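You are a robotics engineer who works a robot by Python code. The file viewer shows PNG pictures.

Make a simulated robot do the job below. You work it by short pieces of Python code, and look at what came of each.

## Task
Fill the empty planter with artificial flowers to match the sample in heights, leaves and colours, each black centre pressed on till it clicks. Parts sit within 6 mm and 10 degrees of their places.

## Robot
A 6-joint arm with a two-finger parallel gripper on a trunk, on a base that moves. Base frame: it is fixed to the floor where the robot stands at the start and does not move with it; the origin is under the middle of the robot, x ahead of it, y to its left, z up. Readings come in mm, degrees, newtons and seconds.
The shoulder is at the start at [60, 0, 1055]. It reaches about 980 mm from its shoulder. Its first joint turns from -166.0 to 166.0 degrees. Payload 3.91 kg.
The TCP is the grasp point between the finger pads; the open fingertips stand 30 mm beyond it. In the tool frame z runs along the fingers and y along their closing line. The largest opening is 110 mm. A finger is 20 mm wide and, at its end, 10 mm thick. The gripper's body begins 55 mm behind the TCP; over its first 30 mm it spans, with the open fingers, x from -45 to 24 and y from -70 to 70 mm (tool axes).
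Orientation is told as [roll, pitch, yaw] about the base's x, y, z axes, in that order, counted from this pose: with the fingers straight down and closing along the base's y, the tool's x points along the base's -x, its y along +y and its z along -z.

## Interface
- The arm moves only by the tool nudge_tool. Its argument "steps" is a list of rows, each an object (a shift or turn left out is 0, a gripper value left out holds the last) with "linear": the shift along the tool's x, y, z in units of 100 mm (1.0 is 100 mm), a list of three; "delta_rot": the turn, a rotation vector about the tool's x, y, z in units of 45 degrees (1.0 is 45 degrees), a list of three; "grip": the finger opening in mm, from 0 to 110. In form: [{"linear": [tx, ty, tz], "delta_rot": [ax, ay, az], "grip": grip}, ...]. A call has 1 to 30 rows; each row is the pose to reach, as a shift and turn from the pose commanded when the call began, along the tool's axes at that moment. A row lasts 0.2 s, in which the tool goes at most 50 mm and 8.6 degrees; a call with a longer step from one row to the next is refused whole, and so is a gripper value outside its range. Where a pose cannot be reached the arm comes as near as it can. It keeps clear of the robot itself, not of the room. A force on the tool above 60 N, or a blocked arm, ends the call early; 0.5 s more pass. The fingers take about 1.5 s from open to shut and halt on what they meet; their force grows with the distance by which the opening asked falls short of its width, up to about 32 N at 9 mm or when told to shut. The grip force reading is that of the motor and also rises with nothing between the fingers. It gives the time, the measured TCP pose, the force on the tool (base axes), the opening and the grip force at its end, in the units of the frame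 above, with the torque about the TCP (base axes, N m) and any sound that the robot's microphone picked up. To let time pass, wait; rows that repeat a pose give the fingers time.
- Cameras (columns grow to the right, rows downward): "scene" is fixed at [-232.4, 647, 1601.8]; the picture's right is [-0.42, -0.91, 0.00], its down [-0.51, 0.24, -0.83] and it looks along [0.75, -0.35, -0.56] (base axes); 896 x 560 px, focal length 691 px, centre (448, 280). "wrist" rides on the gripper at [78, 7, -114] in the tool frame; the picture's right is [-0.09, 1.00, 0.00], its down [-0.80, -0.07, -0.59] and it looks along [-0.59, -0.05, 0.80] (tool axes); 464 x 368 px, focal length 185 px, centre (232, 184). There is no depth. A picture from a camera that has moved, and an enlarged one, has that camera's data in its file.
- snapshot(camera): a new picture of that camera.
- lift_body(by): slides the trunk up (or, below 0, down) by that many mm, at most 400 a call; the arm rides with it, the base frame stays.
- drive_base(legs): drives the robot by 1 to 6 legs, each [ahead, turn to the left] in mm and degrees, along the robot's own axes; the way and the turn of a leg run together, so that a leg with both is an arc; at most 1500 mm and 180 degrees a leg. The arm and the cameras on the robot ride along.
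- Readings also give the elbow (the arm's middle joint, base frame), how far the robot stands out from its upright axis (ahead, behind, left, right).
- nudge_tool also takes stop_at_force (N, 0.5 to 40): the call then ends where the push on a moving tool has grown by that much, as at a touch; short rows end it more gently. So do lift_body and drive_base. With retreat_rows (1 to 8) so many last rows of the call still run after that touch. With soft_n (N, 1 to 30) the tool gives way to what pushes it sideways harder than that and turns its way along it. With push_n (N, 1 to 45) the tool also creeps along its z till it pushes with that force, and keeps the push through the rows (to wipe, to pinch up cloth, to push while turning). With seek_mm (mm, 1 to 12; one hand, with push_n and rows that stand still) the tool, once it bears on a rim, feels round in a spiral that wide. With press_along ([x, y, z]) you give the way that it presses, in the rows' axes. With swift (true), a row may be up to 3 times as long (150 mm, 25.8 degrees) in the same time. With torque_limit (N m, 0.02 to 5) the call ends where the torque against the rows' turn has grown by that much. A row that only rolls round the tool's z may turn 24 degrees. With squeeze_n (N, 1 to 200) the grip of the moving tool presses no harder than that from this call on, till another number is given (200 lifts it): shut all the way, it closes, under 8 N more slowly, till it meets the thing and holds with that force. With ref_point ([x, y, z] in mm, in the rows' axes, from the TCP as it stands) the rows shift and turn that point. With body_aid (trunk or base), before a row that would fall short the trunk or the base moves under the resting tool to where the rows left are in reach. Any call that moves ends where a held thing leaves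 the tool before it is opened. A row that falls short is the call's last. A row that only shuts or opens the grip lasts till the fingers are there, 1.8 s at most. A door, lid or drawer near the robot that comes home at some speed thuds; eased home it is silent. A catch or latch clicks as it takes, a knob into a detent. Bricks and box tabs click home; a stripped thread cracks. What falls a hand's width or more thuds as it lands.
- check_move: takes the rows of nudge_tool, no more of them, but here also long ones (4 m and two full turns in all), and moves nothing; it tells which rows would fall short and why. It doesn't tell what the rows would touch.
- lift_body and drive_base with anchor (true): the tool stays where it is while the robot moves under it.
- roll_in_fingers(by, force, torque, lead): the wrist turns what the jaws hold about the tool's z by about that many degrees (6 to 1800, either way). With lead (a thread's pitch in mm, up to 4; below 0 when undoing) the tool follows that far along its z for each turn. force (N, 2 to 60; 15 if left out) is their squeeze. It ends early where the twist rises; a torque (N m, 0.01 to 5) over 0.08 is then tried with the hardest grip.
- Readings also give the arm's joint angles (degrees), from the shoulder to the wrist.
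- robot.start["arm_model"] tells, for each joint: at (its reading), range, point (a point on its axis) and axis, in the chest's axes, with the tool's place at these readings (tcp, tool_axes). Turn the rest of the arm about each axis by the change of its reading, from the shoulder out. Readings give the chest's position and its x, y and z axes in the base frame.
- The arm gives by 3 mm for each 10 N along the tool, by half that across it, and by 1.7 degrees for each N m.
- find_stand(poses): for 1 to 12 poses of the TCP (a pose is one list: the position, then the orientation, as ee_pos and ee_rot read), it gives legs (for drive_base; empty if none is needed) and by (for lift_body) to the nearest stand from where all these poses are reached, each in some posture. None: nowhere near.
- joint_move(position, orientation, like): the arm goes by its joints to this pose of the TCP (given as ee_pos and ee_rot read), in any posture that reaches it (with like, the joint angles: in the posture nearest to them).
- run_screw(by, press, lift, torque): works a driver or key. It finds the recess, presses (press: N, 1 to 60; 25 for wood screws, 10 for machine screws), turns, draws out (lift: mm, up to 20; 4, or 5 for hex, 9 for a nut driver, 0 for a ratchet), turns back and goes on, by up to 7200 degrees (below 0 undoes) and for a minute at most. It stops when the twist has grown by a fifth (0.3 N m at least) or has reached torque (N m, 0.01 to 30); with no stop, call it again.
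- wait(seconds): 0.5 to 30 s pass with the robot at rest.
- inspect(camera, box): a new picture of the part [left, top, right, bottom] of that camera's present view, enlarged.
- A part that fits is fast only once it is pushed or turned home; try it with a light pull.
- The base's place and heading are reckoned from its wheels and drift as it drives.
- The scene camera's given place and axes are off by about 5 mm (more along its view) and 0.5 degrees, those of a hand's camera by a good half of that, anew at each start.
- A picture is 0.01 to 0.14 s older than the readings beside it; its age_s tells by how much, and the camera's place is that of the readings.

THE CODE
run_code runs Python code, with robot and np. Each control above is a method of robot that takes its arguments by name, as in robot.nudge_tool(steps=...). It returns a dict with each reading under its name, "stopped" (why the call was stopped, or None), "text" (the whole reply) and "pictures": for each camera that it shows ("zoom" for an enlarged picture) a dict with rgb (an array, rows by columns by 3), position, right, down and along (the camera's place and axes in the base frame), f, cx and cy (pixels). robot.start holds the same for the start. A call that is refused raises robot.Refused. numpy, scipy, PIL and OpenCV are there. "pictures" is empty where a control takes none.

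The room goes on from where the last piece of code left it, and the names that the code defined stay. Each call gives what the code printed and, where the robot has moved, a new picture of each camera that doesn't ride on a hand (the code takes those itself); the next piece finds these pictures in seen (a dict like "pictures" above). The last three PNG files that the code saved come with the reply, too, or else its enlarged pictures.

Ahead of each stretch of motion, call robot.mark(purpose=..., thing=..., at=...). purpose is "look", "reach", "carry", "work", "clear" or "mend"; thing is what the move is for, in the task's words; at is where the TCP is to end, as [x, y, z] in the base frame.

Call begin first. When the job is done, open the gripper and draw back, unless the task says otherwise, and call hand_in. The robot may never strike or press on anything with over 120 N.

Request:
begin()

```text
The code runs in /workdir/runs/start0.
clock: 0.0
ee_pos: [366.0, -315.2, 998.6]
ee_rot: [0.0, 0.1, 0.0]
force: [-0.5, 0.8, -0.2]
torque: [0.0, 0.01, -0.01]
opening: 110.1
grip_force: 0.0
joint angles: [45.8, 15.6, 0.0, 117.7, 0.0, 46.6, -45.8]
elbow: [160.1, -103.2, 1427.9]
trunk travel left (down, up): [-480.0, 130.0]
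robot x, y, heading: [-1.3, 1.1, 0.1]
stands out: [425.0, 260.0, 263.0, 385.0]
chest position: [-0.4, 0.1, 1055.4]
chest axes: [[1.0, 0.0001, -0.0001], [-0.0001, 1.0, 0.0], [0.0001, 0.0, 1.0]]
at 0 s; pictures: scene
```

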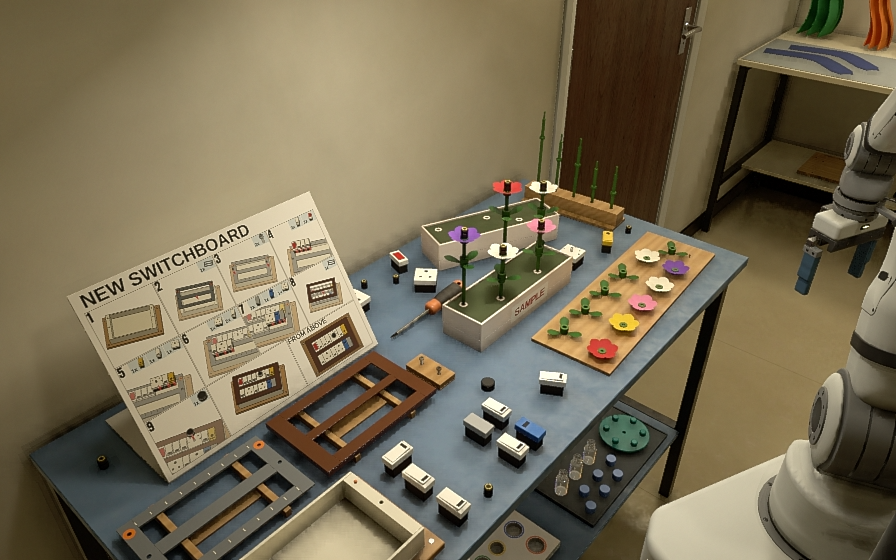

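```python
import json
print({k:v for k,v in robot.start.items() if k not in ('pictures','text')})
for c,p in robot.start['pictures'].items():
    print(c,{k:v for k,v in p.items() if k!='rgb'})
r=robot.inspect(camera='scene',box=[400,90,740,380])
print(r['text'])
r=robot.inspect(camera='scene',box=[430,160,590,300])
r=robot.snapshot(camera='wrist')
from PIL import Image
Image.fromarray(r['pictures']['wrist']['rgb']).save('w.png')
print(r['text'])
```

```text
{'stopped': None, 'clock': 0.0, 'ee_pos': [366.0, -315.2, 998.6], 'ee_rot': [0.0, 0.1, 0.0], 'force': [-0.5, 0.8, -0.2], 'torque': [0.0, 0.01, -0.01], 'opening': 110.1, 'grip_force': 0.0, 'joint angles': [45.8, 15.6, 0.0, 117.7, 0.0, 46.6, -45.8], 'elbow': [160.1, -103.2, 1427.9], 'trunk travel left (down, up)': [-480.0, 130.0], 'robot x, y, heading': [-1.3, 1.1, 0.1], 'stands out': [425.0, 260.0, 263.0, 385.0], 'chest position': [-0.4, 0.1, 1055.4], 'chest axes': [[1.0, 0.0001, -0.0001], [-0.0001, 1.0, 0.0], [0.0001, 0.0, 1.0]], 'arm_model': {'at': [45.84, 15.64, 0.0, 117.73, 0.0, 46.63, -45.84], 'range': [[-164.0, 164.0], [-84.0, 118.0], [0.0, 0.0], [2.0, 147.0], [-164.0, 164.0], [-115.0, 115.0], [-172.0, 172.0]], 'point': [[59.9, 0.0, -159.8], [59.9, 0.0, 0.2], [82.5, -23.2, 115.7], [160.4, -103.4, 375.2], [238.4, -183.8, 321.4], [365.9, -315.0, 148.6], [365.9, -315.0, 78.6]], 'axis': [[0.0001, 0.0, -1.0], [0.7174, 0.6967, 0.0], [0.0, 0.0, 0.0], [0.7174, 0.6967, 0.0], [0.5065, -0.5215, -0.6866], [0.7173, 0.6967, 0.0], [0.0001, -0.0001, -1.0]], 'slides': [False, False, False, False, False, False, False], 'tcp': [365.9, -315.0, -56.4], 'tool_axes': [[-1.0, -0.0001, -0.0001], [-0.0001, 1.0, -0.0001], [0.0001, -0.0001, -1.0]]}}
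scene {'position': array([-232.4,  647. , 1601.8]), 'right': array([-0.4213, -0.9069,  0.    ]), 'down': array([-0.5073,  0.2357, -0.8289]), 'along': array([ 0.7517, -0.3492, -0.5594]), 'f': 690.8, 'cx': 448.0, 'cy': 280.0, 'age_s': 0.08}
wrist {'position': array([ 287.6, -308.4, 1113. ]), 'right': array([8.830e-02, 9.961e-01, 7.000e-04]), 'down': array([ 0.8009, -0.0715,  0.5946]), 'along': array([ 0.5923, -0.052 , -0.8041]), 'f': 184.8, 'cx': 232.0, 'cy': 184.0, 'age_s': 0.091}
1.93 times; it has an f, cx and cy of its own
taken
at 0 s; pictures: w.png
```

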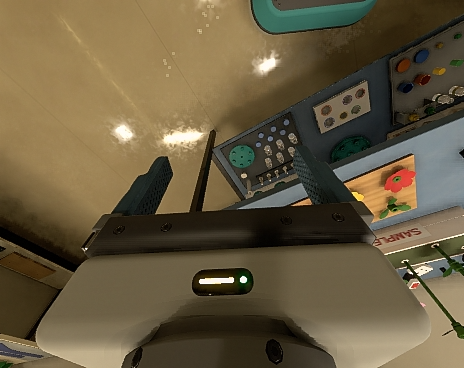

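```python
def zoom(box,name,cam='scene'):
    r=robot.inspect(camera=cam,box=box)
    p=r['pictures']['zoom']
    Image.fromarray(p['rgb']).save(name)
    print(name,p['rgb'].shape,p['f'],p['cx'],p['cy'])
    return p
z1=zoom([400,90,740,380],'z1.png')
z2=zoom([430,165,590,300],'z2.png')
z3=zoom([500,100,650,240],'z3.png')
```

```text
z1.png (560, 896, 3) 1334.0 212.4 366.9
z2.png (560, 896, 3) 2865.7 190.8 477.0
z3.png (560, 896, 3) 2763.4 -60.0 720.0
at 0 s; pictures: z1.png, z2.png, z3.png
```

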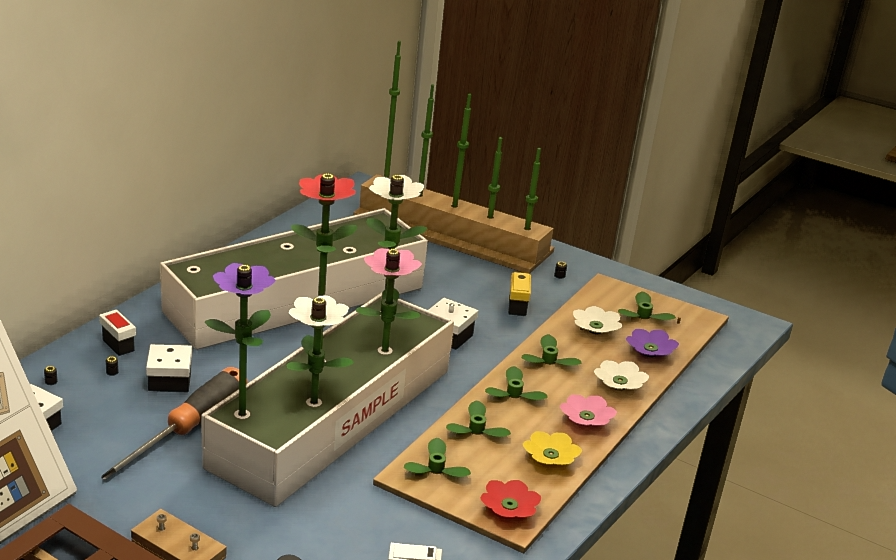

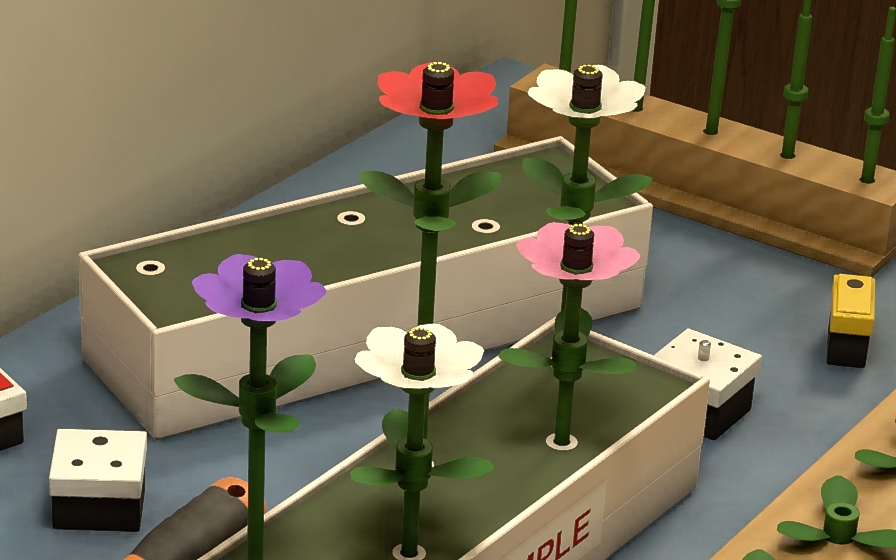

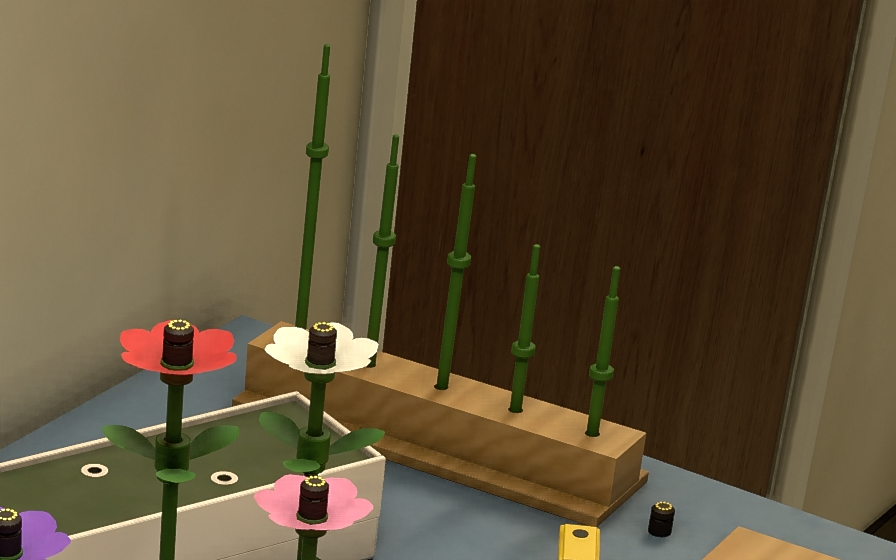

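```python
z4=zoom([330,230,480,340],'z4.png')
z5=zoom([530,220,720,380],'z5.png')
z6=zoom([360,350,620,540],'z6.png')
```

```text
z4.png (560, 896, 3) 3517.0 666.9 254.5
z5.png (560, 896, 3) 2418.0 -171.5 210.0
z6.png (560, 896, 3) 2036.2 324.2 -206.3
at 0 s; pictures: z4.png, z5.png, z6.png
```

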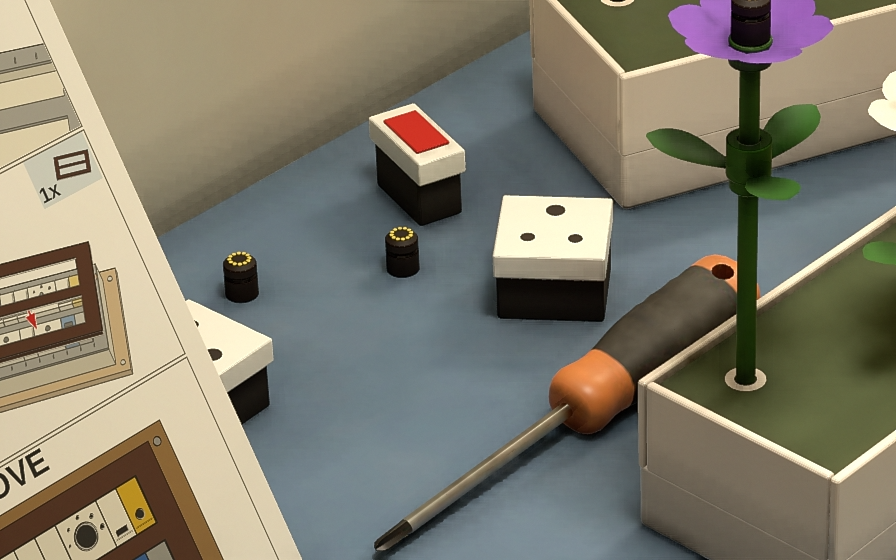

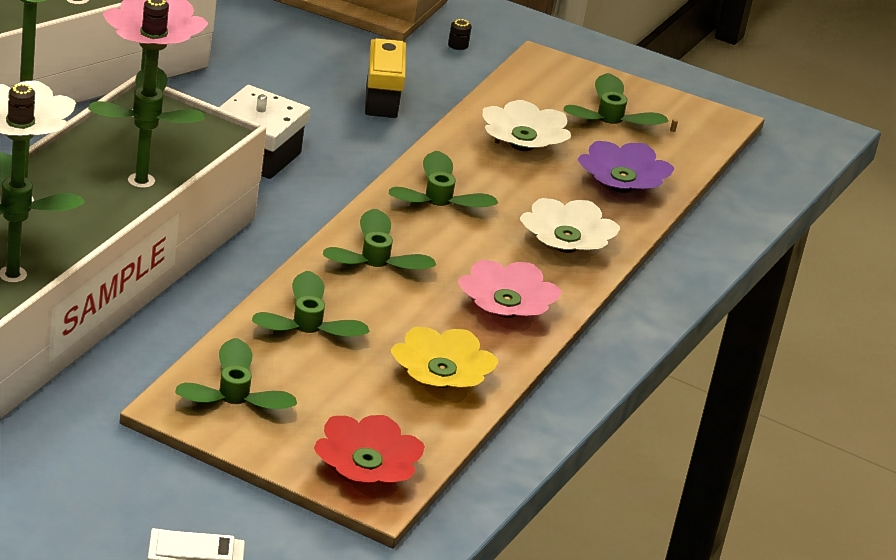

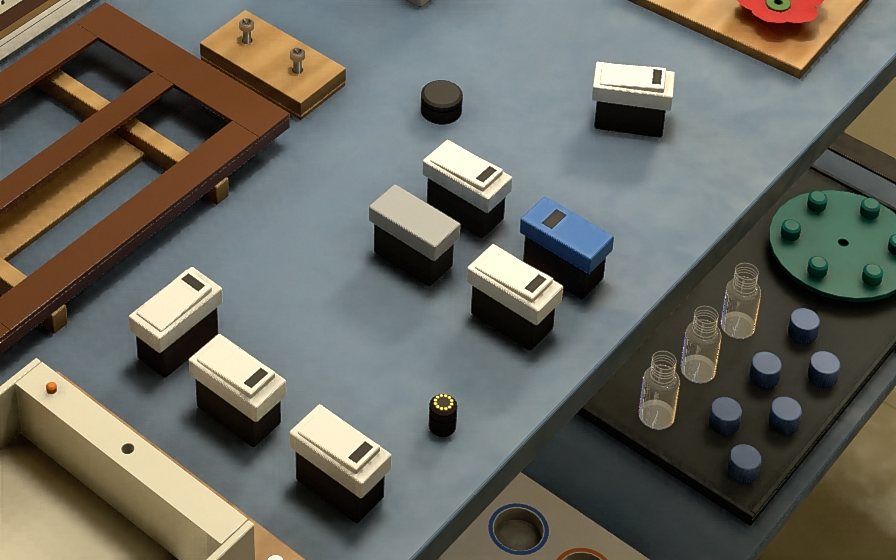

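```python
z7=zoom([20,380,300,560],'z7.png')
z8=zoom([435,235,585,355],'z8.png')
z9=zoom([415,180,565,275],'z9.png')
```

```text
z7.png (560, 896, 3) 2149.3 1344.0 -311.1
z8.png (560, 896, 3) 3223.9 158.7 210.0
z9.png (560, 896, 3) 4072.3 200.4 589.5
at 0 s; pictures: z7.png, z8.png, z9.png
```

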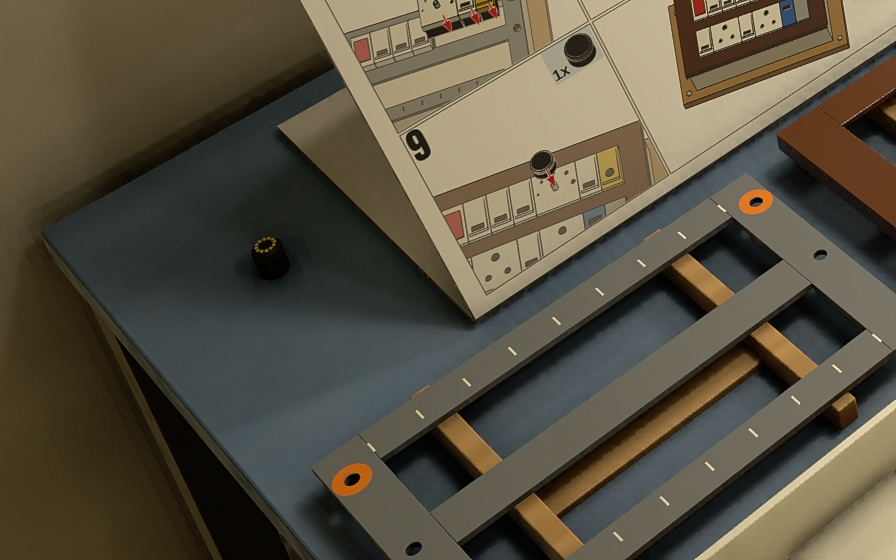

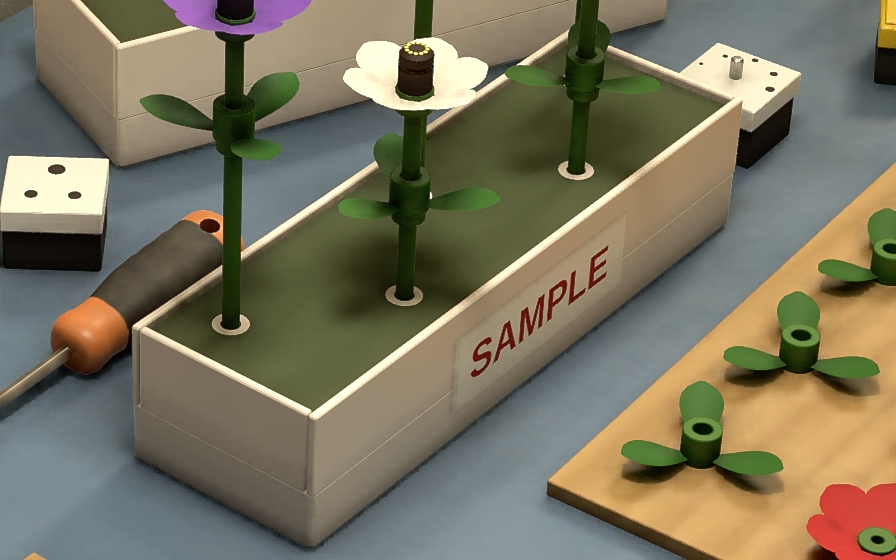

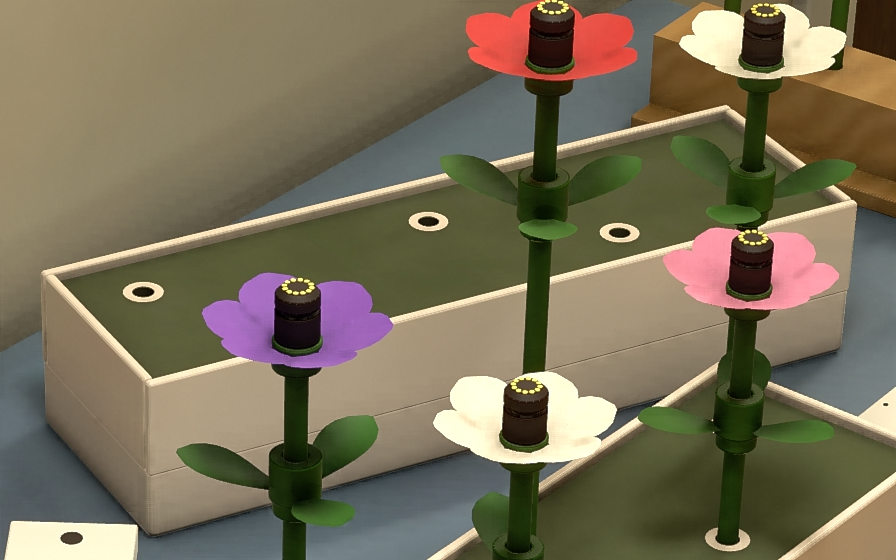

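```python
w1=zoom([340,130,464,230],'w1.png','wrist')
w2=zoom([360,200,464,368],'w2.png','wrist')
print({k:v for k,v in w1.items() if k!='rgb'})
print({k:v for k,v in z1.items() if k!='rgb'})
```

```text
w1.png (368, 464, 3) 679.9 -389.8 198.7
w2.png (368, 464, 3) 404.7 -44.2 -35.0
{'position': array([ 287.6, -308.4, 1113. ]), 'right': array([8.830e-02, 9.961e-01, 7.000e-04]), 'down': array([ 0.8009, -0.0715,  0.5946]), 'along': array([ 0.5923, -0.052 , -0.8041]), 'f': 679.9, 'cx': -389.8, 'cy': 198.7, 'age_s': 0.091}
{'position': array([-232.4,  647. , 1601.8]), 'right': array([-0.4213, -0.9069,  0.    ]), 'down': array([-0.5073,  0.2357, -0.8289]), 'along': array([ 0.7517, -0.3492, -0.5594]), 'f': 1334.0, 'cx': 212.4, 'cy': 366.9, 'age_s': 0.08}
at 0 s; pictures: w1.png, w2.png
```

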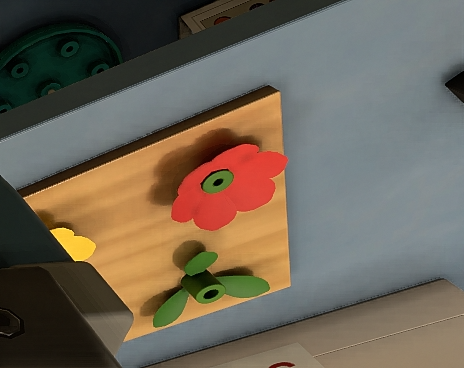

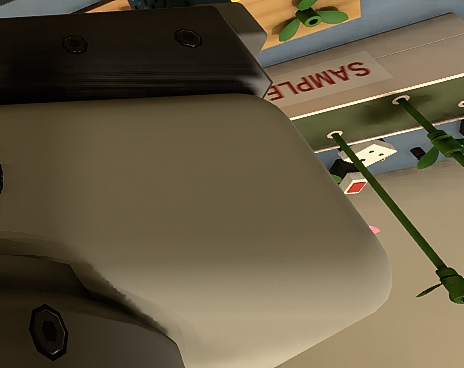

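```python
def ray(p,u,v):
    d=np.array(p['along'])+np.array(p['right'])*(u-p['cx'])/p['f']+np.array(p['down'])*(v-p['cy'])/p['f']
    return np.array(p['position'],float),d/np.linalg.norm(d)
def tri(*obs):
    A=np.zeros((3,3));b=np.zeros(3);rs=[]
    for p,u,v in obs:
        o,d=ray(p,u,v);M=np.eye(3)-np.outer(d,d);A+=M;b+=M@o;rs.append((o,d))
    X=np.linalg.solve(A,b)
    return X,[round(float(np.linalg.norm(np.cross(X-o,d))),1) for o,d in rs]
def onz(p,u,v,z):
    o,d=ray(p,u,v);return o+d*(z-o[2])/d[2]
def proj(p,X):
    d=np.array(X,float)-p['position']
    return np.array([p['cx']+p['f']*(d@p['right'])/(d@p['along']),p['cy']+p['f']*(d@p['down'])/(d@p['along'])])
np.set_printoptions(precision=1,suppress=True,linewidth=150)
print('red',tri((z5,367,457),(w1,218,182)))
print('leaf',tri((z5,235,376),(w1,210,294)))
print('corner near',tri((z5,394,540),(w1,280,92)))
print('corner far',tri((z5,121,415),(w1,291,286)))
print('hole white',tri((z8,404,294),(w2,400,100)))
print('hole red',tri((z8,415,195),(w2,336,134)))
```

```text
red (array([520. ,  -3. , 811.2]), [6.2, 6.2])
leaf (array([601.3,  23.8, 815.5]), [6.5, 6.5])
corner near (array([472.4,  14.1, 800.6]), [6.9, 6.9])
corner far (array([612.9,  85.9, 801.9]), [6.8, 6.8])
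hole white (array([681.9, 115.1, 857. ]), [5.6, 5.6])
hole red (array([740.5,  77.7, 858.2]), [5.2, 5.2])
at 0 s; pictures: none, as the robot has not moved
```

```python
S=robot.start['pictures']['scene']
zt=792
print('table corners',onz(z5,880,133,zt),onz(z7,42,235,zt),onz(z3,243,316,zt),onz(z6,410,560,zt))
print('caps',[onz(z5,460,24,zt+20),onz(z4,401,234,zt+20),onz(z4,239,260,zt+20),onz(z6,443,402,zt+20),onz(z7,265,245,zt+20)])
print('sample holes',[onz(z8,230,324,857),onz(z8,404,294,857),onz(z8,415,195,857),onz(z8,576,171,857)])
print('sample rim',[onz(z8,135,330,862),onz(z8,311,417,862),onz(z8,741,98,862),onz(z8,575,27,862)])
print('empty holes',[onz(z9,143,292,857),onz(z9,428,221,857),onz(z9,619,232,857)])
print('empty rim',[onz(z9,43,273,862),onz(z9,148,381,862),onz(z9,856,203,862),onz(z9,727,107,862)])
print('leaves',[onz(z5,*q,820) for q in [(235,376),(309,305),(377,239),(440,180),(612,99)]])
print('blossoms',[onz(z5,*q,813) for q in [(367,457),(442,366),(507,297),(567,233),(623,174),(524,133)]])
print('rack holes',[onz(z3,*q,835) for q in [(371,365),(441,387),(516,410),(593,433)]])
print('rack',[onz(z3,*q,835) for q in [(248,344),(282,322),(645,433),(613,457)]],onz(z3,598,528,zt))
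print('sign',onz(S,168,481,zt),onz(S,377,347,zt),onz(z7,278,128,zt))
```

```text
table corners [ 655.9 -494.1  792. ] [691.  920.5 792. ] [1208.4 -245.7  792. ] [272.3 369.4 792. ]
caps [array([ 852.3, -315.8,  812. ]), array([887.7, 245.4, 812. ]), array([897.5, 311.1, 812. ]), array([330.9, 322.4, 812. ]), array([616.7, 817.5, 812. ])]
sample holes [array([684.1, 190.4, 857. ]), array([673.2, 118.8, 857. ]), array([733.6,  80.7, 857. ]), array([721.1,  10.6, 857. ])]
sample rim [array([690. , 228.7, 862. ]), array([612. , 191.8, 862. ]), array([734.1, -79.7, 862. ]), array([816. , -45.6, 862. ])]
empty holes [array([954.1, 119. , 857. ]), array([957.8,  -0.7, 857. ]), array([920. , -61.8, 857. ])]
empty rim [array([974.4, 150.1, 862. ]), array([888.3, 146.7, 862. ]), array([ 894.1, -149.5,  862. ]), array([ 982.4, -146.1,  862. ])]
leaves [array([587.1,  31.2, 820. ]), array([623.5, -40. , 820. ]), array([ 660.2, -111.1,  820. ]), array([ 695.1, -180.9,  820. ]), array([ 725. , -333.5,  820. ])]
blossoms [array([509.8,   1.5, 813. ]), array([555.4, -79. , 813. ]), array([ 591.2, -149.8,  813. ]), array([ 627.2, -220.6,  813. ]), array([ 662.8, -291.2,  813. ]), array([ 724.6, -266.9,  813. ])]
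rack holes [array([1039.3, -234.9,  835. ]), array([ 996.5, -257.5,  835. ]), array([ 952.6, -281.3,  835. ]), array([ 909.5, -305.6,  835. ])]
rack [array([1096.1, -181.2,  835. ]), array([1114. , -216.3,  835. ]), array([ 896.6, -333.2,  835. ]), array([ 880.5, -298.5,  835. ])] [ 875.7 -291.4  792. ]
sign [551.4 735.  792. ] [711.6 351.9 792. ] [719.9 812.3 792. ]
at 0 s; pictures: none, as the robot has not moved
```

```python
za=zoom([540,330,896,560],'za.png')
zb=zoom([680,60,896,340],'zb.png')
Image.fromarray(robot.snapshot(camera='scene')['pictures']['scene']['rgb']).resize((1792,1120),Image.LANCZOS).save('s.png')
```

```text
za.png (560, 896, 3) 1682.1 -194.8 -121.7
zb.png (560, 896, 3) 1381.7 0.0 440.0
at 0 s; pictures: za.png, zb.png, s.png
```

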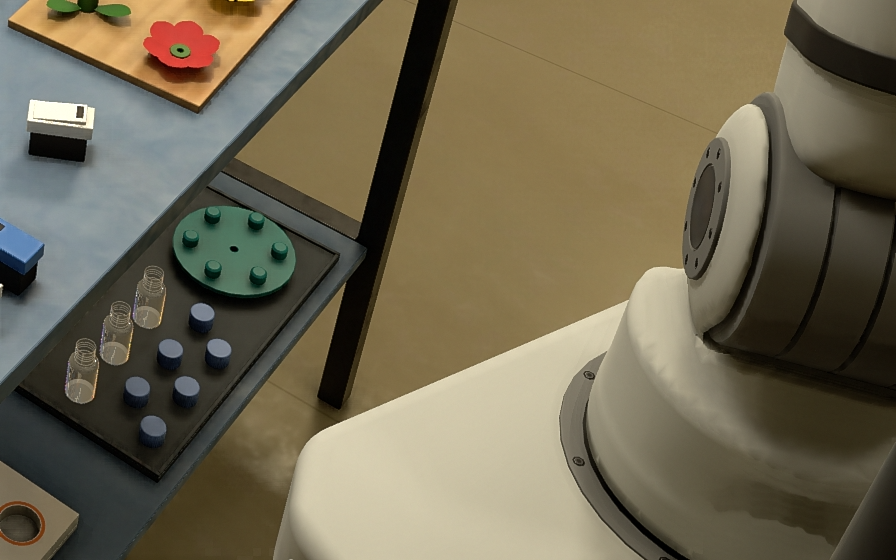

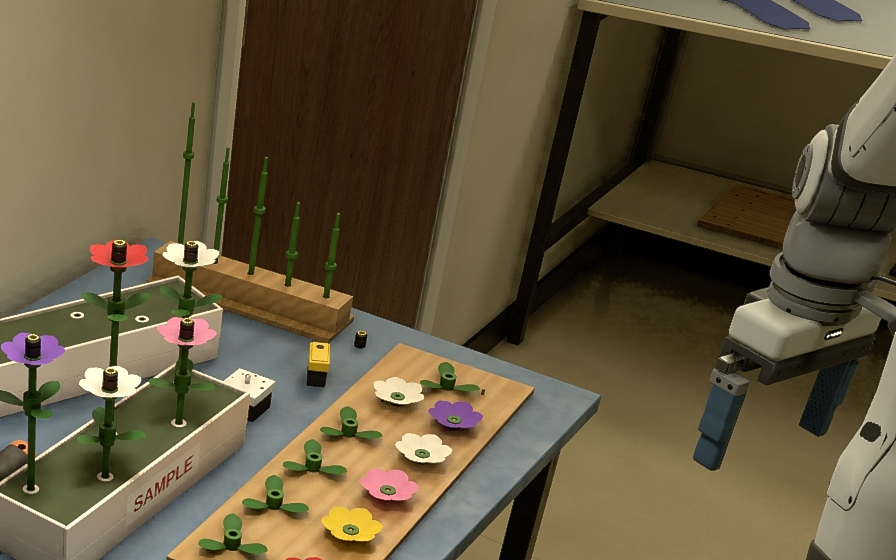

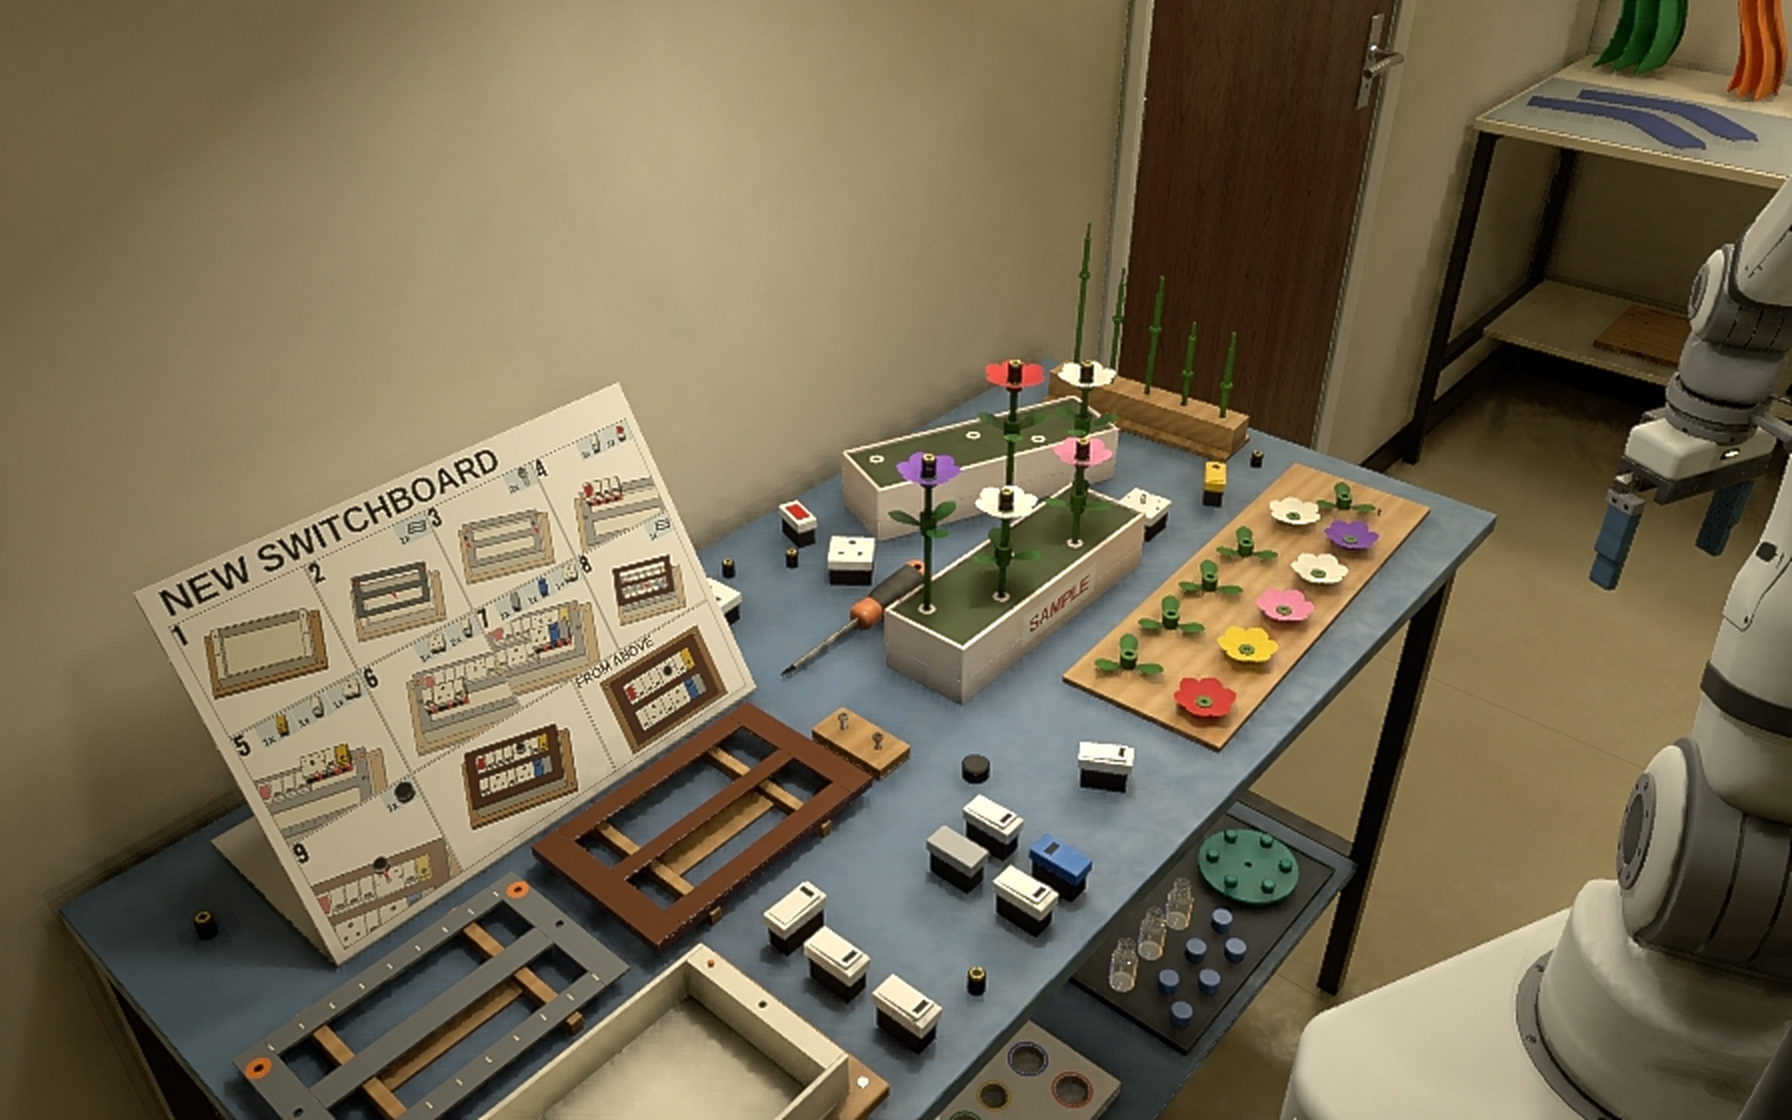

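```python
w3=zoom([200,0,464,210],'w3.png','wrist')
w4=zoom([195,95,335,205],'w4.png','wrist')
print('leg foot',onz(za,336,408,0))
for z in (850,895): print('trunk',z,onz(za,318,432,z),onz(za,627,300,z))
```

```text
w3.png (368, 464, 3) 323.8 57.4 322.4
w4.png (368, 464, 3) 612.4 122.6 296.7
leg foot [ 663.8 -448.6    0. ]
trunk 850 [179.8 151.9 850. ] [177.9 -71.5 850. ]
trunk 895 [155.1 181.5 895. ] [153.3 -28.5 895. ]
at 0 s; pictures: w3.png, w4.png
```

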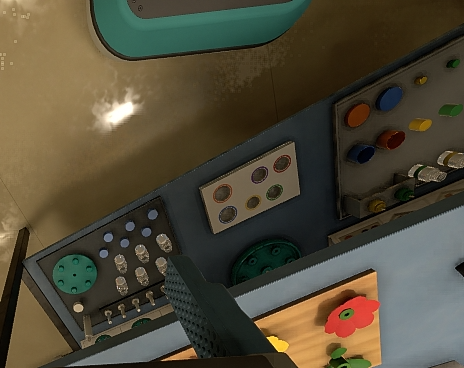

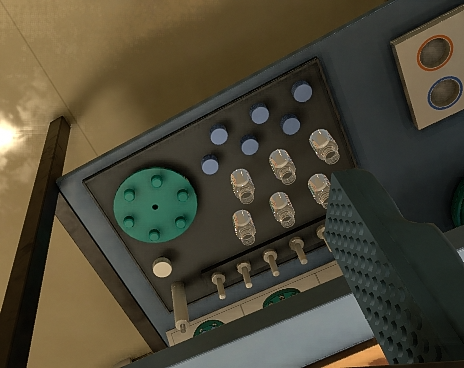

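```python
print('shelf corner',tri((za,365,247),(w4,57,181)))
print('disc',tri((za,234,249),(w4,155,207)))
print('leg foot',tri((za,336,408),(w4,68,123)))
print('shelf edge',onz(w4,57,181,290),onz(w3,464,25,290))
print('table edge',onz(w1,0,140,792),onz(w3,464,206,792))
for z in (100,200,300): print('base',z,onz(w3,125,59,z),onz(w3,255,45,z),onz(w3,90,10,z))
def height(p,u,v,xy):
    o,d=ray(p,u,v);t=((np.array(xy[:2])-o[:2])@d[:2])/(d[:2]@d[:2]);X=o+t*d
    return round(X[2],1),round(float(np.linalg.norm(X[:2]-xy[:2])),1)
sh={'purple':onz(z8,230,324,857),'white1':onz(z8,404,294,857),'red':onz(z8,415,195,857),'pink':onz(z8,576,171,857)}
sh['white2']=sh['pink']+(sh['red']-sh['white1'])
for k,q in {'purple':(298,287),'white1':(526,386),'red':(552,7),'pink':(752,237),'white2':(765,10)}.items():
    print(k,sh[k],height(z9,*q,sh[k]))
rk=[onz(z3,*q,835) for q in [(371,365),(441,387),(516,410),(593,433)]]
rk=[2*rk[0]-rk[1]]+rk
for h,top,shd,col in zip(rk,[(326,46),(395,136),(472,155),(536,246),(616,268)],[(323,75),(392,165),(468,185),(533,277),(612,299)],[(317,148),(384,236),(459,258),(523,348),(602,371)]):
    print(h,height(z3,*top,h),height(z3,*shd,h),height(z3,*col,h))
print('sign top',[ (z,onz(S,310,192,z)) for z in (1000,1050,1100)],[ (z,onz(S,67,297,z)) for z in (1000,1050,1100)])
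```

```text
shelf corner (array([ 687.4, -446.5,  249.9]), [6.2, 6.2])
disc (array([ 730.3, -299.7,  273.8]), [8.1, 8.1])
leg foot (array([ 683.4, -451.2,   -6.2]), [15.1, 15.1])
shelf edge [ 675.1 -438.8  290. ] [267.8 462.8 290. ]
table edge [ 503.  -111.2  792. ] [418.7  78.1 792. ]
base 100 [ 255.5 -140.   100. ] [256.8 167.7 100. ] [ 161.5 -222.2  100. ]
base 200 [ 258.7 -156.6  200. ] [259.8 120.7 200. ] [ 173.9 -230.7  200. ]
base 300 [ 261.9 -173.2  300. ] [262.9  73.7 300. ] [ 186.4 -239.2  300. ]
purple [684.1 190.4 857. ] (np.float64(1016.4), 0.2)
white1 [673.2 118.8 857. ] (np.float64(970.7), 0.1)
red [733.6  80.7 857. ] (np.float64(1061.1), 0.7)
pink [721.1  10.6 857. ] (np.float64(972.0), 0.6)
white2 [781.5 -27.5 857. ] (np.float64(1016.8), 0.8)
[1082.2 -212.4  835. ] (np.float64(1026.6), 0.7) (np.float64(1008.9), 1.0) (np.float64(963.6), 1.1)
[1039.3 -234.9  835. ] (np.float64(983.2), 1.0) (np.float64(965.2), 0.9) (np.float64(920.3), 0.3)
[ 996.5 -257.5  835. ] (np.float64(983.7), 2.7) (np.float64(965.4), 2.3) (np.float64(919.6), 2.0)
[ 952.6 -281.3  835. ] (np.float64(940.4), 0.8) (np.float64(921.1), 0.2) (np.float64(875.7), 0.6)
[ 909.5 -305.6  835. ] (np.float64(940.0), 0.9) (np.float64(920.9), 0.5) (np.float64(875.4), 0.1)
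sign top [(1000, array([ 961.7,  384.4, 1000. ])), (1050, array([ 862.5,  406.2, 1050. ])), (1100, array([ 763.3,  428. , 1100. ]))] [(1000, array([ 776. ,  809.7, 1000. ])), (1050, array([ 692.3,  796.2, 1050. ])), (1100, array([ 608.5,  782.7, 1100. ]))]
at 0 s; pictures: none, as the robot has not moved
```

```python
from scipy.spatial.transform import Rotation as Rot
R0=np.diag([-1.,1,-1])
def Rof(rpy): return Rot.from_euler('xyz',rpy,degrees=True).as_matrix()@R0
def rpyof(R): return Rot.from_matrix(R@R0.T).as_euler('xyz',degrees=True)
st=robot.start
Rt=Rof(st['ee_rot']);pt=np.array(st['ee_pos'])
W=st['pictures']['wrist']
print('cam in tool',Rt.T@(W['position']-pt))
with np.printoptions(precision=4): print(Rt.T@W['right'],Rt.T@W['down'],Rt.T@W['along'])
f1=zoom([105,145,183,220],'f1.png','wrist')
f2=zoom([283,135,361,210],'f2.png','wrist')
for p,s in ((f1,-1),(f2,1)):
    print([proj(p,pt+Rt@np.array([x,s*y,30])) for x in (10,-10) for y in (55,65)])
for n in ('f1','f2'):
    im=Image.open(n+'.png'); a=np.asarray(im).astype(float); a=255*(a/255)**0.6
    Image.fromarray(a.astype('uint8')).resize((928,736),Image.BICUBIC).save(n+'.png')
```

```text
cam in tool [  78.6    6.8 -114.3]
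[-0.0883  0.9961 -0.0009] [-0.7999 -0.0715 -0.596 ] [-0.5937 -0.052   0.8031]
f1.png (368, 464, 3) 906.6 663.8 191.4
f2.png (368, 464, 3) 906.6 -209.6 240.4
[array([348.2,  40. ]), array([292.9,  44.5]), array([379.4, 134.9]), array([327.8, 138.9])]
[array([107.8,  37.1]), array([167.7,  32.2]), array([ 94.8, 139. ]), array([150.3, 134.8])]
at 0 s; pictures: f1.png, f2.png
```

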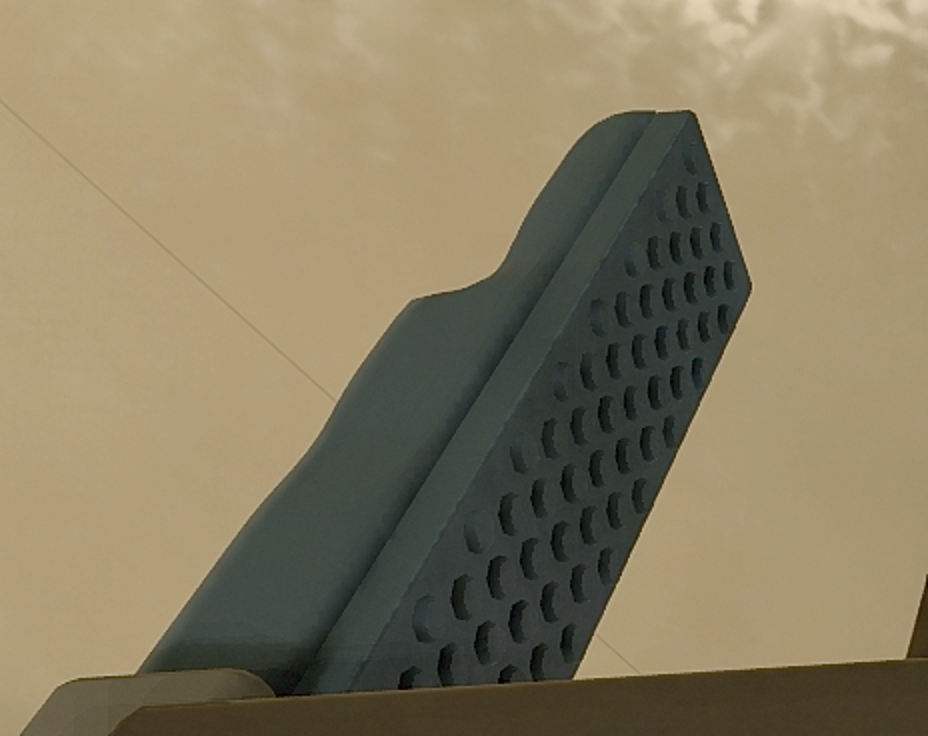

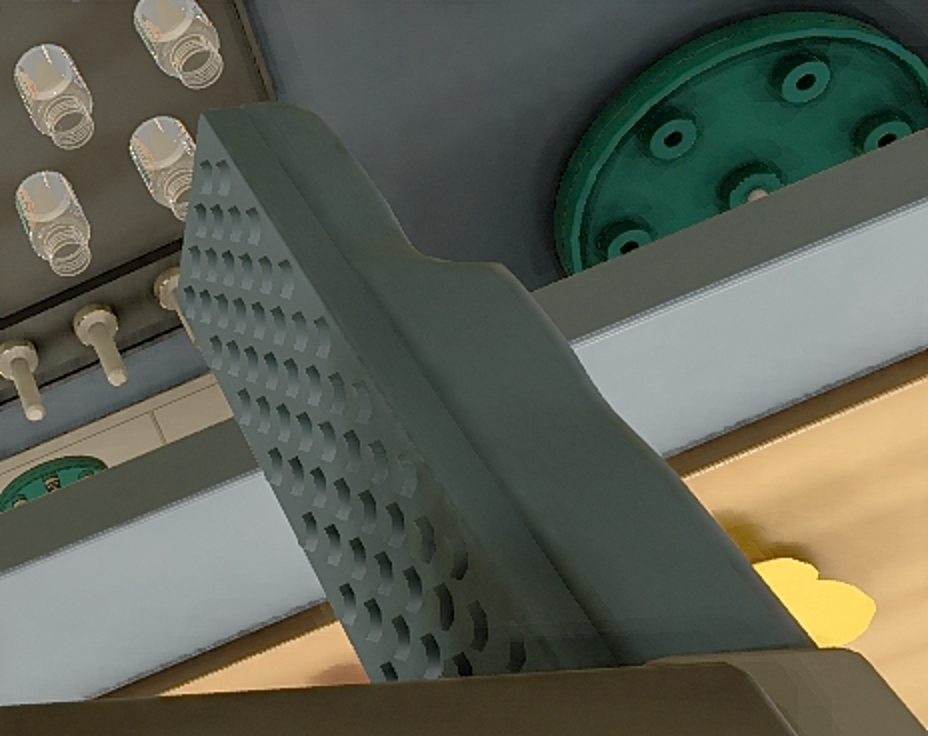

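```python
import time
from scipy.optimize import least_squares
am=robot.start['arm_model']
def fk(q):
    R=np.eye(3);p=np.zeros(3);pts=[]
    for i in range(7):
        a=np.array(am['axis'][i]);c=np.array(am['point'][i])
        pts.append(R@c+p)
        if i==2: continue
        Ri=Rot.from_rotvec(a/np.linalg.norm(a)*np.radians(q[i]-am['at'][i])).as_matrix()
        p=p+R@(c-Ri@c);R=R@Ri
    return R@np.array(am['tcp'])+p,R@np.array(am['tool_axes']).T,pts
def Rz(a): return Rot.from_euler('z',a,degrees=True).as_matrix()
def Rty(yaw,tilt=0): # tilt>0: fingers lean away from the camera side
    return Rz(yaw)@Rot.from_euler('y',-tilt,degrees=True).as_matrix()@R0
def ik(P,R,stand,q0=None):
    x,y,h,z=stand;Rb=Rz(h);Pl=Rb.T@(np.array(P,float)-[x,y,z]);Rl=Rb.T@R
    if q0 is None:
        a=-np.degrees(np.arctan2(Pl[1],Pl[0]-60));q0=[a,40,0,70,0,60,0]
    idx=[0,1,3,4,5,6]
    def f(v):
        q=np.zeros(7);q[idx]=v;p,r,_=fk(q)
        return np.r_[p-Pl,300*Rot.from_matrix(r@Rl.T).as_rotvec()]
    lo=np.array(am['range'])[idx]
    s=least_squares(f,np.clip(np.array(q0,float)[idx],lo[:,0]+.1,lo[:,1]-.1),bounds=(lo[:,0],lo[:,1]))
    q=np.zeros(7);q[idx]=s.x
    return q,np.linalg.norm(s.fun),[Rb@p+[x,y,z] for p in fk(q)[2]]
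N=np.array([np.cos(np.radians(24)),np.sin(np.radians(24)),0]);T=np.array([-N[1],N[0],0])
def nt(n,t,z=0): return n*N+t*T+[0,0,z]
for t0 in (-190,-230,-270):
    b=nt(150,t0);stand=(b[0],b[1],24,1185);sh_=b+60*N
    print('stand',t0,b)
    for name,P,tilt in [('H1',(964,118,1035),0),('H2',(930,58,990),0),('H3',(968,-1,1080),0),('H5',(970,-120,1035),0),('S4',(963,-282,930),0),('S3',(1006,-258,975),25),('S2',(1049,-236,975),25),('S1',(1092,-213,1020),25),('B',(897,244,826),0),('C',(907,310,826),15),('D',(340,322,826),0),('red',(520,0,835),0)]:
        yaw=np.degrees(np.arctan2(P[1]-sh_[1],P[0]-sh_[0]))
        q,e,pts=ik(P,Rty(yaw,tilt),stand)
        print('  ',name,round(yaw),q,round(e,1))
```

```text
stand -190 [ 214.3 -112.6    0. ]
   H1 17 [ 7.5 61.1  0.  51.3  0.  67.7 -0. ] 0.0
   H2 12 [11.5 56.   0.  69.2  0.  54.8 -0. ] 0.0
   H3 7 [16.9 54.3  0.  57.6  0.  68.1 -0. ] 0.0
   H5 -3 [26.6 56.6  0.  60.3  0.  63.1 -0. ] 0.0
   S4 -16 [39.6 68.4  0.  53.3  0.  58.3  0. ] 0.0
   S3 -13 [37.  58.   0.  71.3 -0.  25.8  0. ] 0.0
   S2 -11 [34.7 63.7  0.  59.   0.  32.3  0. ] 0.0
   S1 -9 [32.6 68.3  0.  42.   0.  44.8  0. ] 0.0
   B 28 [-3.9 77.6  0.  51.3  0.  51.1 -0. ] 0.0
   C 32 [-8.  76.5  0.  55.3  0.  33.3 -0. ] 0.0
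   D 80 [-56.2  53.    0.  121.3   0.1   5.6  -0.1] 0.0
   red 19 [  4.7  51.4   0.  145.3   0.  -16.7  -0. ] 0.0
stand -230 [ 230.6 -149.1    0. ]
   H1 20 [ 4.3 60.2  0.  53.   0.  66.8 -0. ] 0.0
   H2 16 [ 8.2 55.   0.  71.2  0.  53.7 -0. ] 0.0
   H3 10 [13.7 52.4  0.  61.4  0.  66.3 -0. ] 0.0
   H5 0 [23.6 53.8  0.  66.1  0.  60.2 -0. ] 0.0
   S4 -13 [37.1 64.1  0.  62.6  0.  53.3  0. ] 0.0
   S3 -10 [34.5 54.9  0.  77.9 -0.  22.2  0. ] 0.0
   S2 -8 [32.3 60.2  0.  66.5  0.  28.3  0. ] 0.0
   S1 -6 [30.3 63.4  0.  52.1  0.  39.6  0. ] 0.0
   B 31 [-7.1 78.4  0.  49.6  0.  52.  -0. ] 0.0
   C 35 [-11.   77.6   0.   52.7   0.   34.8  -0. ] 0.0
   D 83 [-59.   54.2   0.  115.4   0.   10.3  -0.1] 0.0
   red 28 [ -4.   51.4   0.  145.3  -0.  -16.7  -0. ] 0.0
stand -270 [ 246.9 -185.6    0. ]
   H1 23 [ 1.1 59.8  0.  53.8  0.  66.4 -0. ] 0.0
   H2 19 [ 4.8 54.4  0.  72.6  0.  53.  -0. ] 0.0
   H3 14 [10.5 50.9  0.  64.2  0.  64.9 -0. ] 0.0
   H5 4 [20.5 51.5  0.  70.7  0.  57.8 -0. ] 0.0
   S4 -10 [34.4 60.7  0.  70.   0.  49.3  0. ] 0.0
   S3 -8 [31.8 52.3  0.  83.6  0.  19.2  0. ] 0.0
   S2 -6 [29.7 57.3  0.  72.8  0.  25.   0. ] 0.0
   S1 -4 [27.8 59.7  0.  59.6  0.  35.6  0. ] 0.0
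   B 34 [-10.2  79.6   0.   46.9   0.   53.5  -0. ] 0.0
   C 38 [-13.9  79.2   0.   49.    0.   36.8  -0. ] 0.0
   D 85 [-61.4  55.8   0.  109.1   0.   15.1  -0. ] 0.0
   red 36 [-12.4  51.2   0.  144.5  -0.  -15.7  -0. ] 0.0
at 0 s; pictures: none, as the robot has not moved
```

```python
print('other table leg',onz(S,707,231,0),'corner',onz(S,738,62,800),onz(S,896,100,800))
def sim(legs,s0=(0,0,0)):
    x,y,h=s0;out=[]
    for d,a in legs:
        for k in range(40):
            h+=a/80;x+=d/40*np.cos(np.radians(h));y+=d/40*np.sin(np.radians(h));h+=a/80
            ph=np.radians(h-24);n=x*N[0]+y*N[1]
            out.append((x,y,h,n+160*abs(np.cos(ph))+163*abs(np.sin(ph))+100))
    return np.array(out)
goal=nt(130,-245)
def f(v):
    o=sim([(40,-v[0]),(v[1],0),(70,v[0]+24),(25,0)]);return o[-1,:2]-goal[:2]
s=least_squares(f,[60,150]);v=s.x
legs=[(40,-v[0]),(v[1],0),(70,v[0]+24),(25,0)];o=sim(legs);print(np.array(legs),o[-1],o[:,3].max())
```

```text
other table leg [ 1782.6 -1611.8     0. ] corner [ 1746.2 -1518.4   800. ] [ 1193.4 -1684.9   800. ]
[[ 40.  -55.6]
 [176.3   0. ]
 [ 70.   79.6]
 [ 25.    0. ]] [ 218.4 -170.9   24.   390. ] 400.65839036359006
at 0 s; pictures: none, as the robot has not moved
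```

```python
last=dict(robot.start)
def rep(r):
    global last
    last=r
    print('t',r['clock'],'pos',r['ee_pos'],'rot',r['ee_rot'],'F',r['force'],'M',r['torque'],'open',r['opening'],'gf',r['grip_force'],'| stopped:',r['stopped'])
    return r
robot.mark(purpose='reach',thing='short stem in the rack',at=[919,-306,945])
r=rep(robot.lift_body(by=128));print(r['text'])
r=rep(robot.drive_base(legs=[[40,-55.6],[176.3,0],[70,79.6],[25,0]]));print(r['text'])
W1=robot.snapshot(camera='wrist')['pictures']['wrist']
Image.fromarray(W1['rgb']).resize((928,736),Image.LANCZOS).save('w.png')
```

```text
t 2.2 pos [366.1, -314.1, 1126.4] rot [0.0, 0.1, 0.0] F [0.3, 0.1, 0.7] M [-0.01, 0.05, 0.02] open 110.1 gf 0.0 | stopped: None
clock: 2.2
ee_pos: [366.1, -314.1, 1126.4]
ee_rot: [0.0, 0.1, 0.0]
force: [0.3, 0.1, 0.7]
torque: [-0.01, 0.05, 0.02]
opening: 110.1
grip_force: 0.0
joint angles: [45.8, 15.6, 0.0, 117.7, 0.0, 46.6, -45.8]
elbow: [160.4, -100.7, 1559.8]
trunk travel left (down, up): [-608.0, 2.0]
robot x, y, heading: [-1.3, 1.1, 0.1]
stands out: [425.0, 260.0, 263.0, 385.0]
chest position: [0.4, 0.5, 1182.9]
chest axes: [[1.0, 0.0001, 0.0], [-0.0001, 1.0, -0.0001], [0.0, 0.0001, 1.0]]
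t 11.0 pos [685.1, -316.0, 1127.4] rot [-0.2, 0.0, 25.0] F [0.3, 0.1, 0.3] M [0.03, 0.02, 0.02] open 110.1 gf 0.0 | stopped: None
clock: 11.0
ee_pos: [685.1, -316.0, 1127.4]
ee_rot: [-0.2, 0.0, 25.0]
force: [0.3, 0.1, 0.3]
torque: [0.03, 0.02, 0.02]
opening: 110.1
grip_force: 0.0
joint angles: [45.8, 15.5, 0.0, 117.8, 0.0, 46.6, -45.9]
elbow: [408.4, -211.4, 1556.9]
trunk travel left (down, up): [-608.0, 2.0]
robot x, y, heading: [221.1, -184.6, 24.8]
stands out: [425.0, 260.0, 263.0, 385.0]
chest position: [220.4, -185.5, 1183.9]
chest axes: [[0.907, 0.4212, -0.0005], [-0.4212, 0.907, 0.0], [0.0005, 0.0002, 1.0]]
at 11 s; pictures: scene, w.png
```

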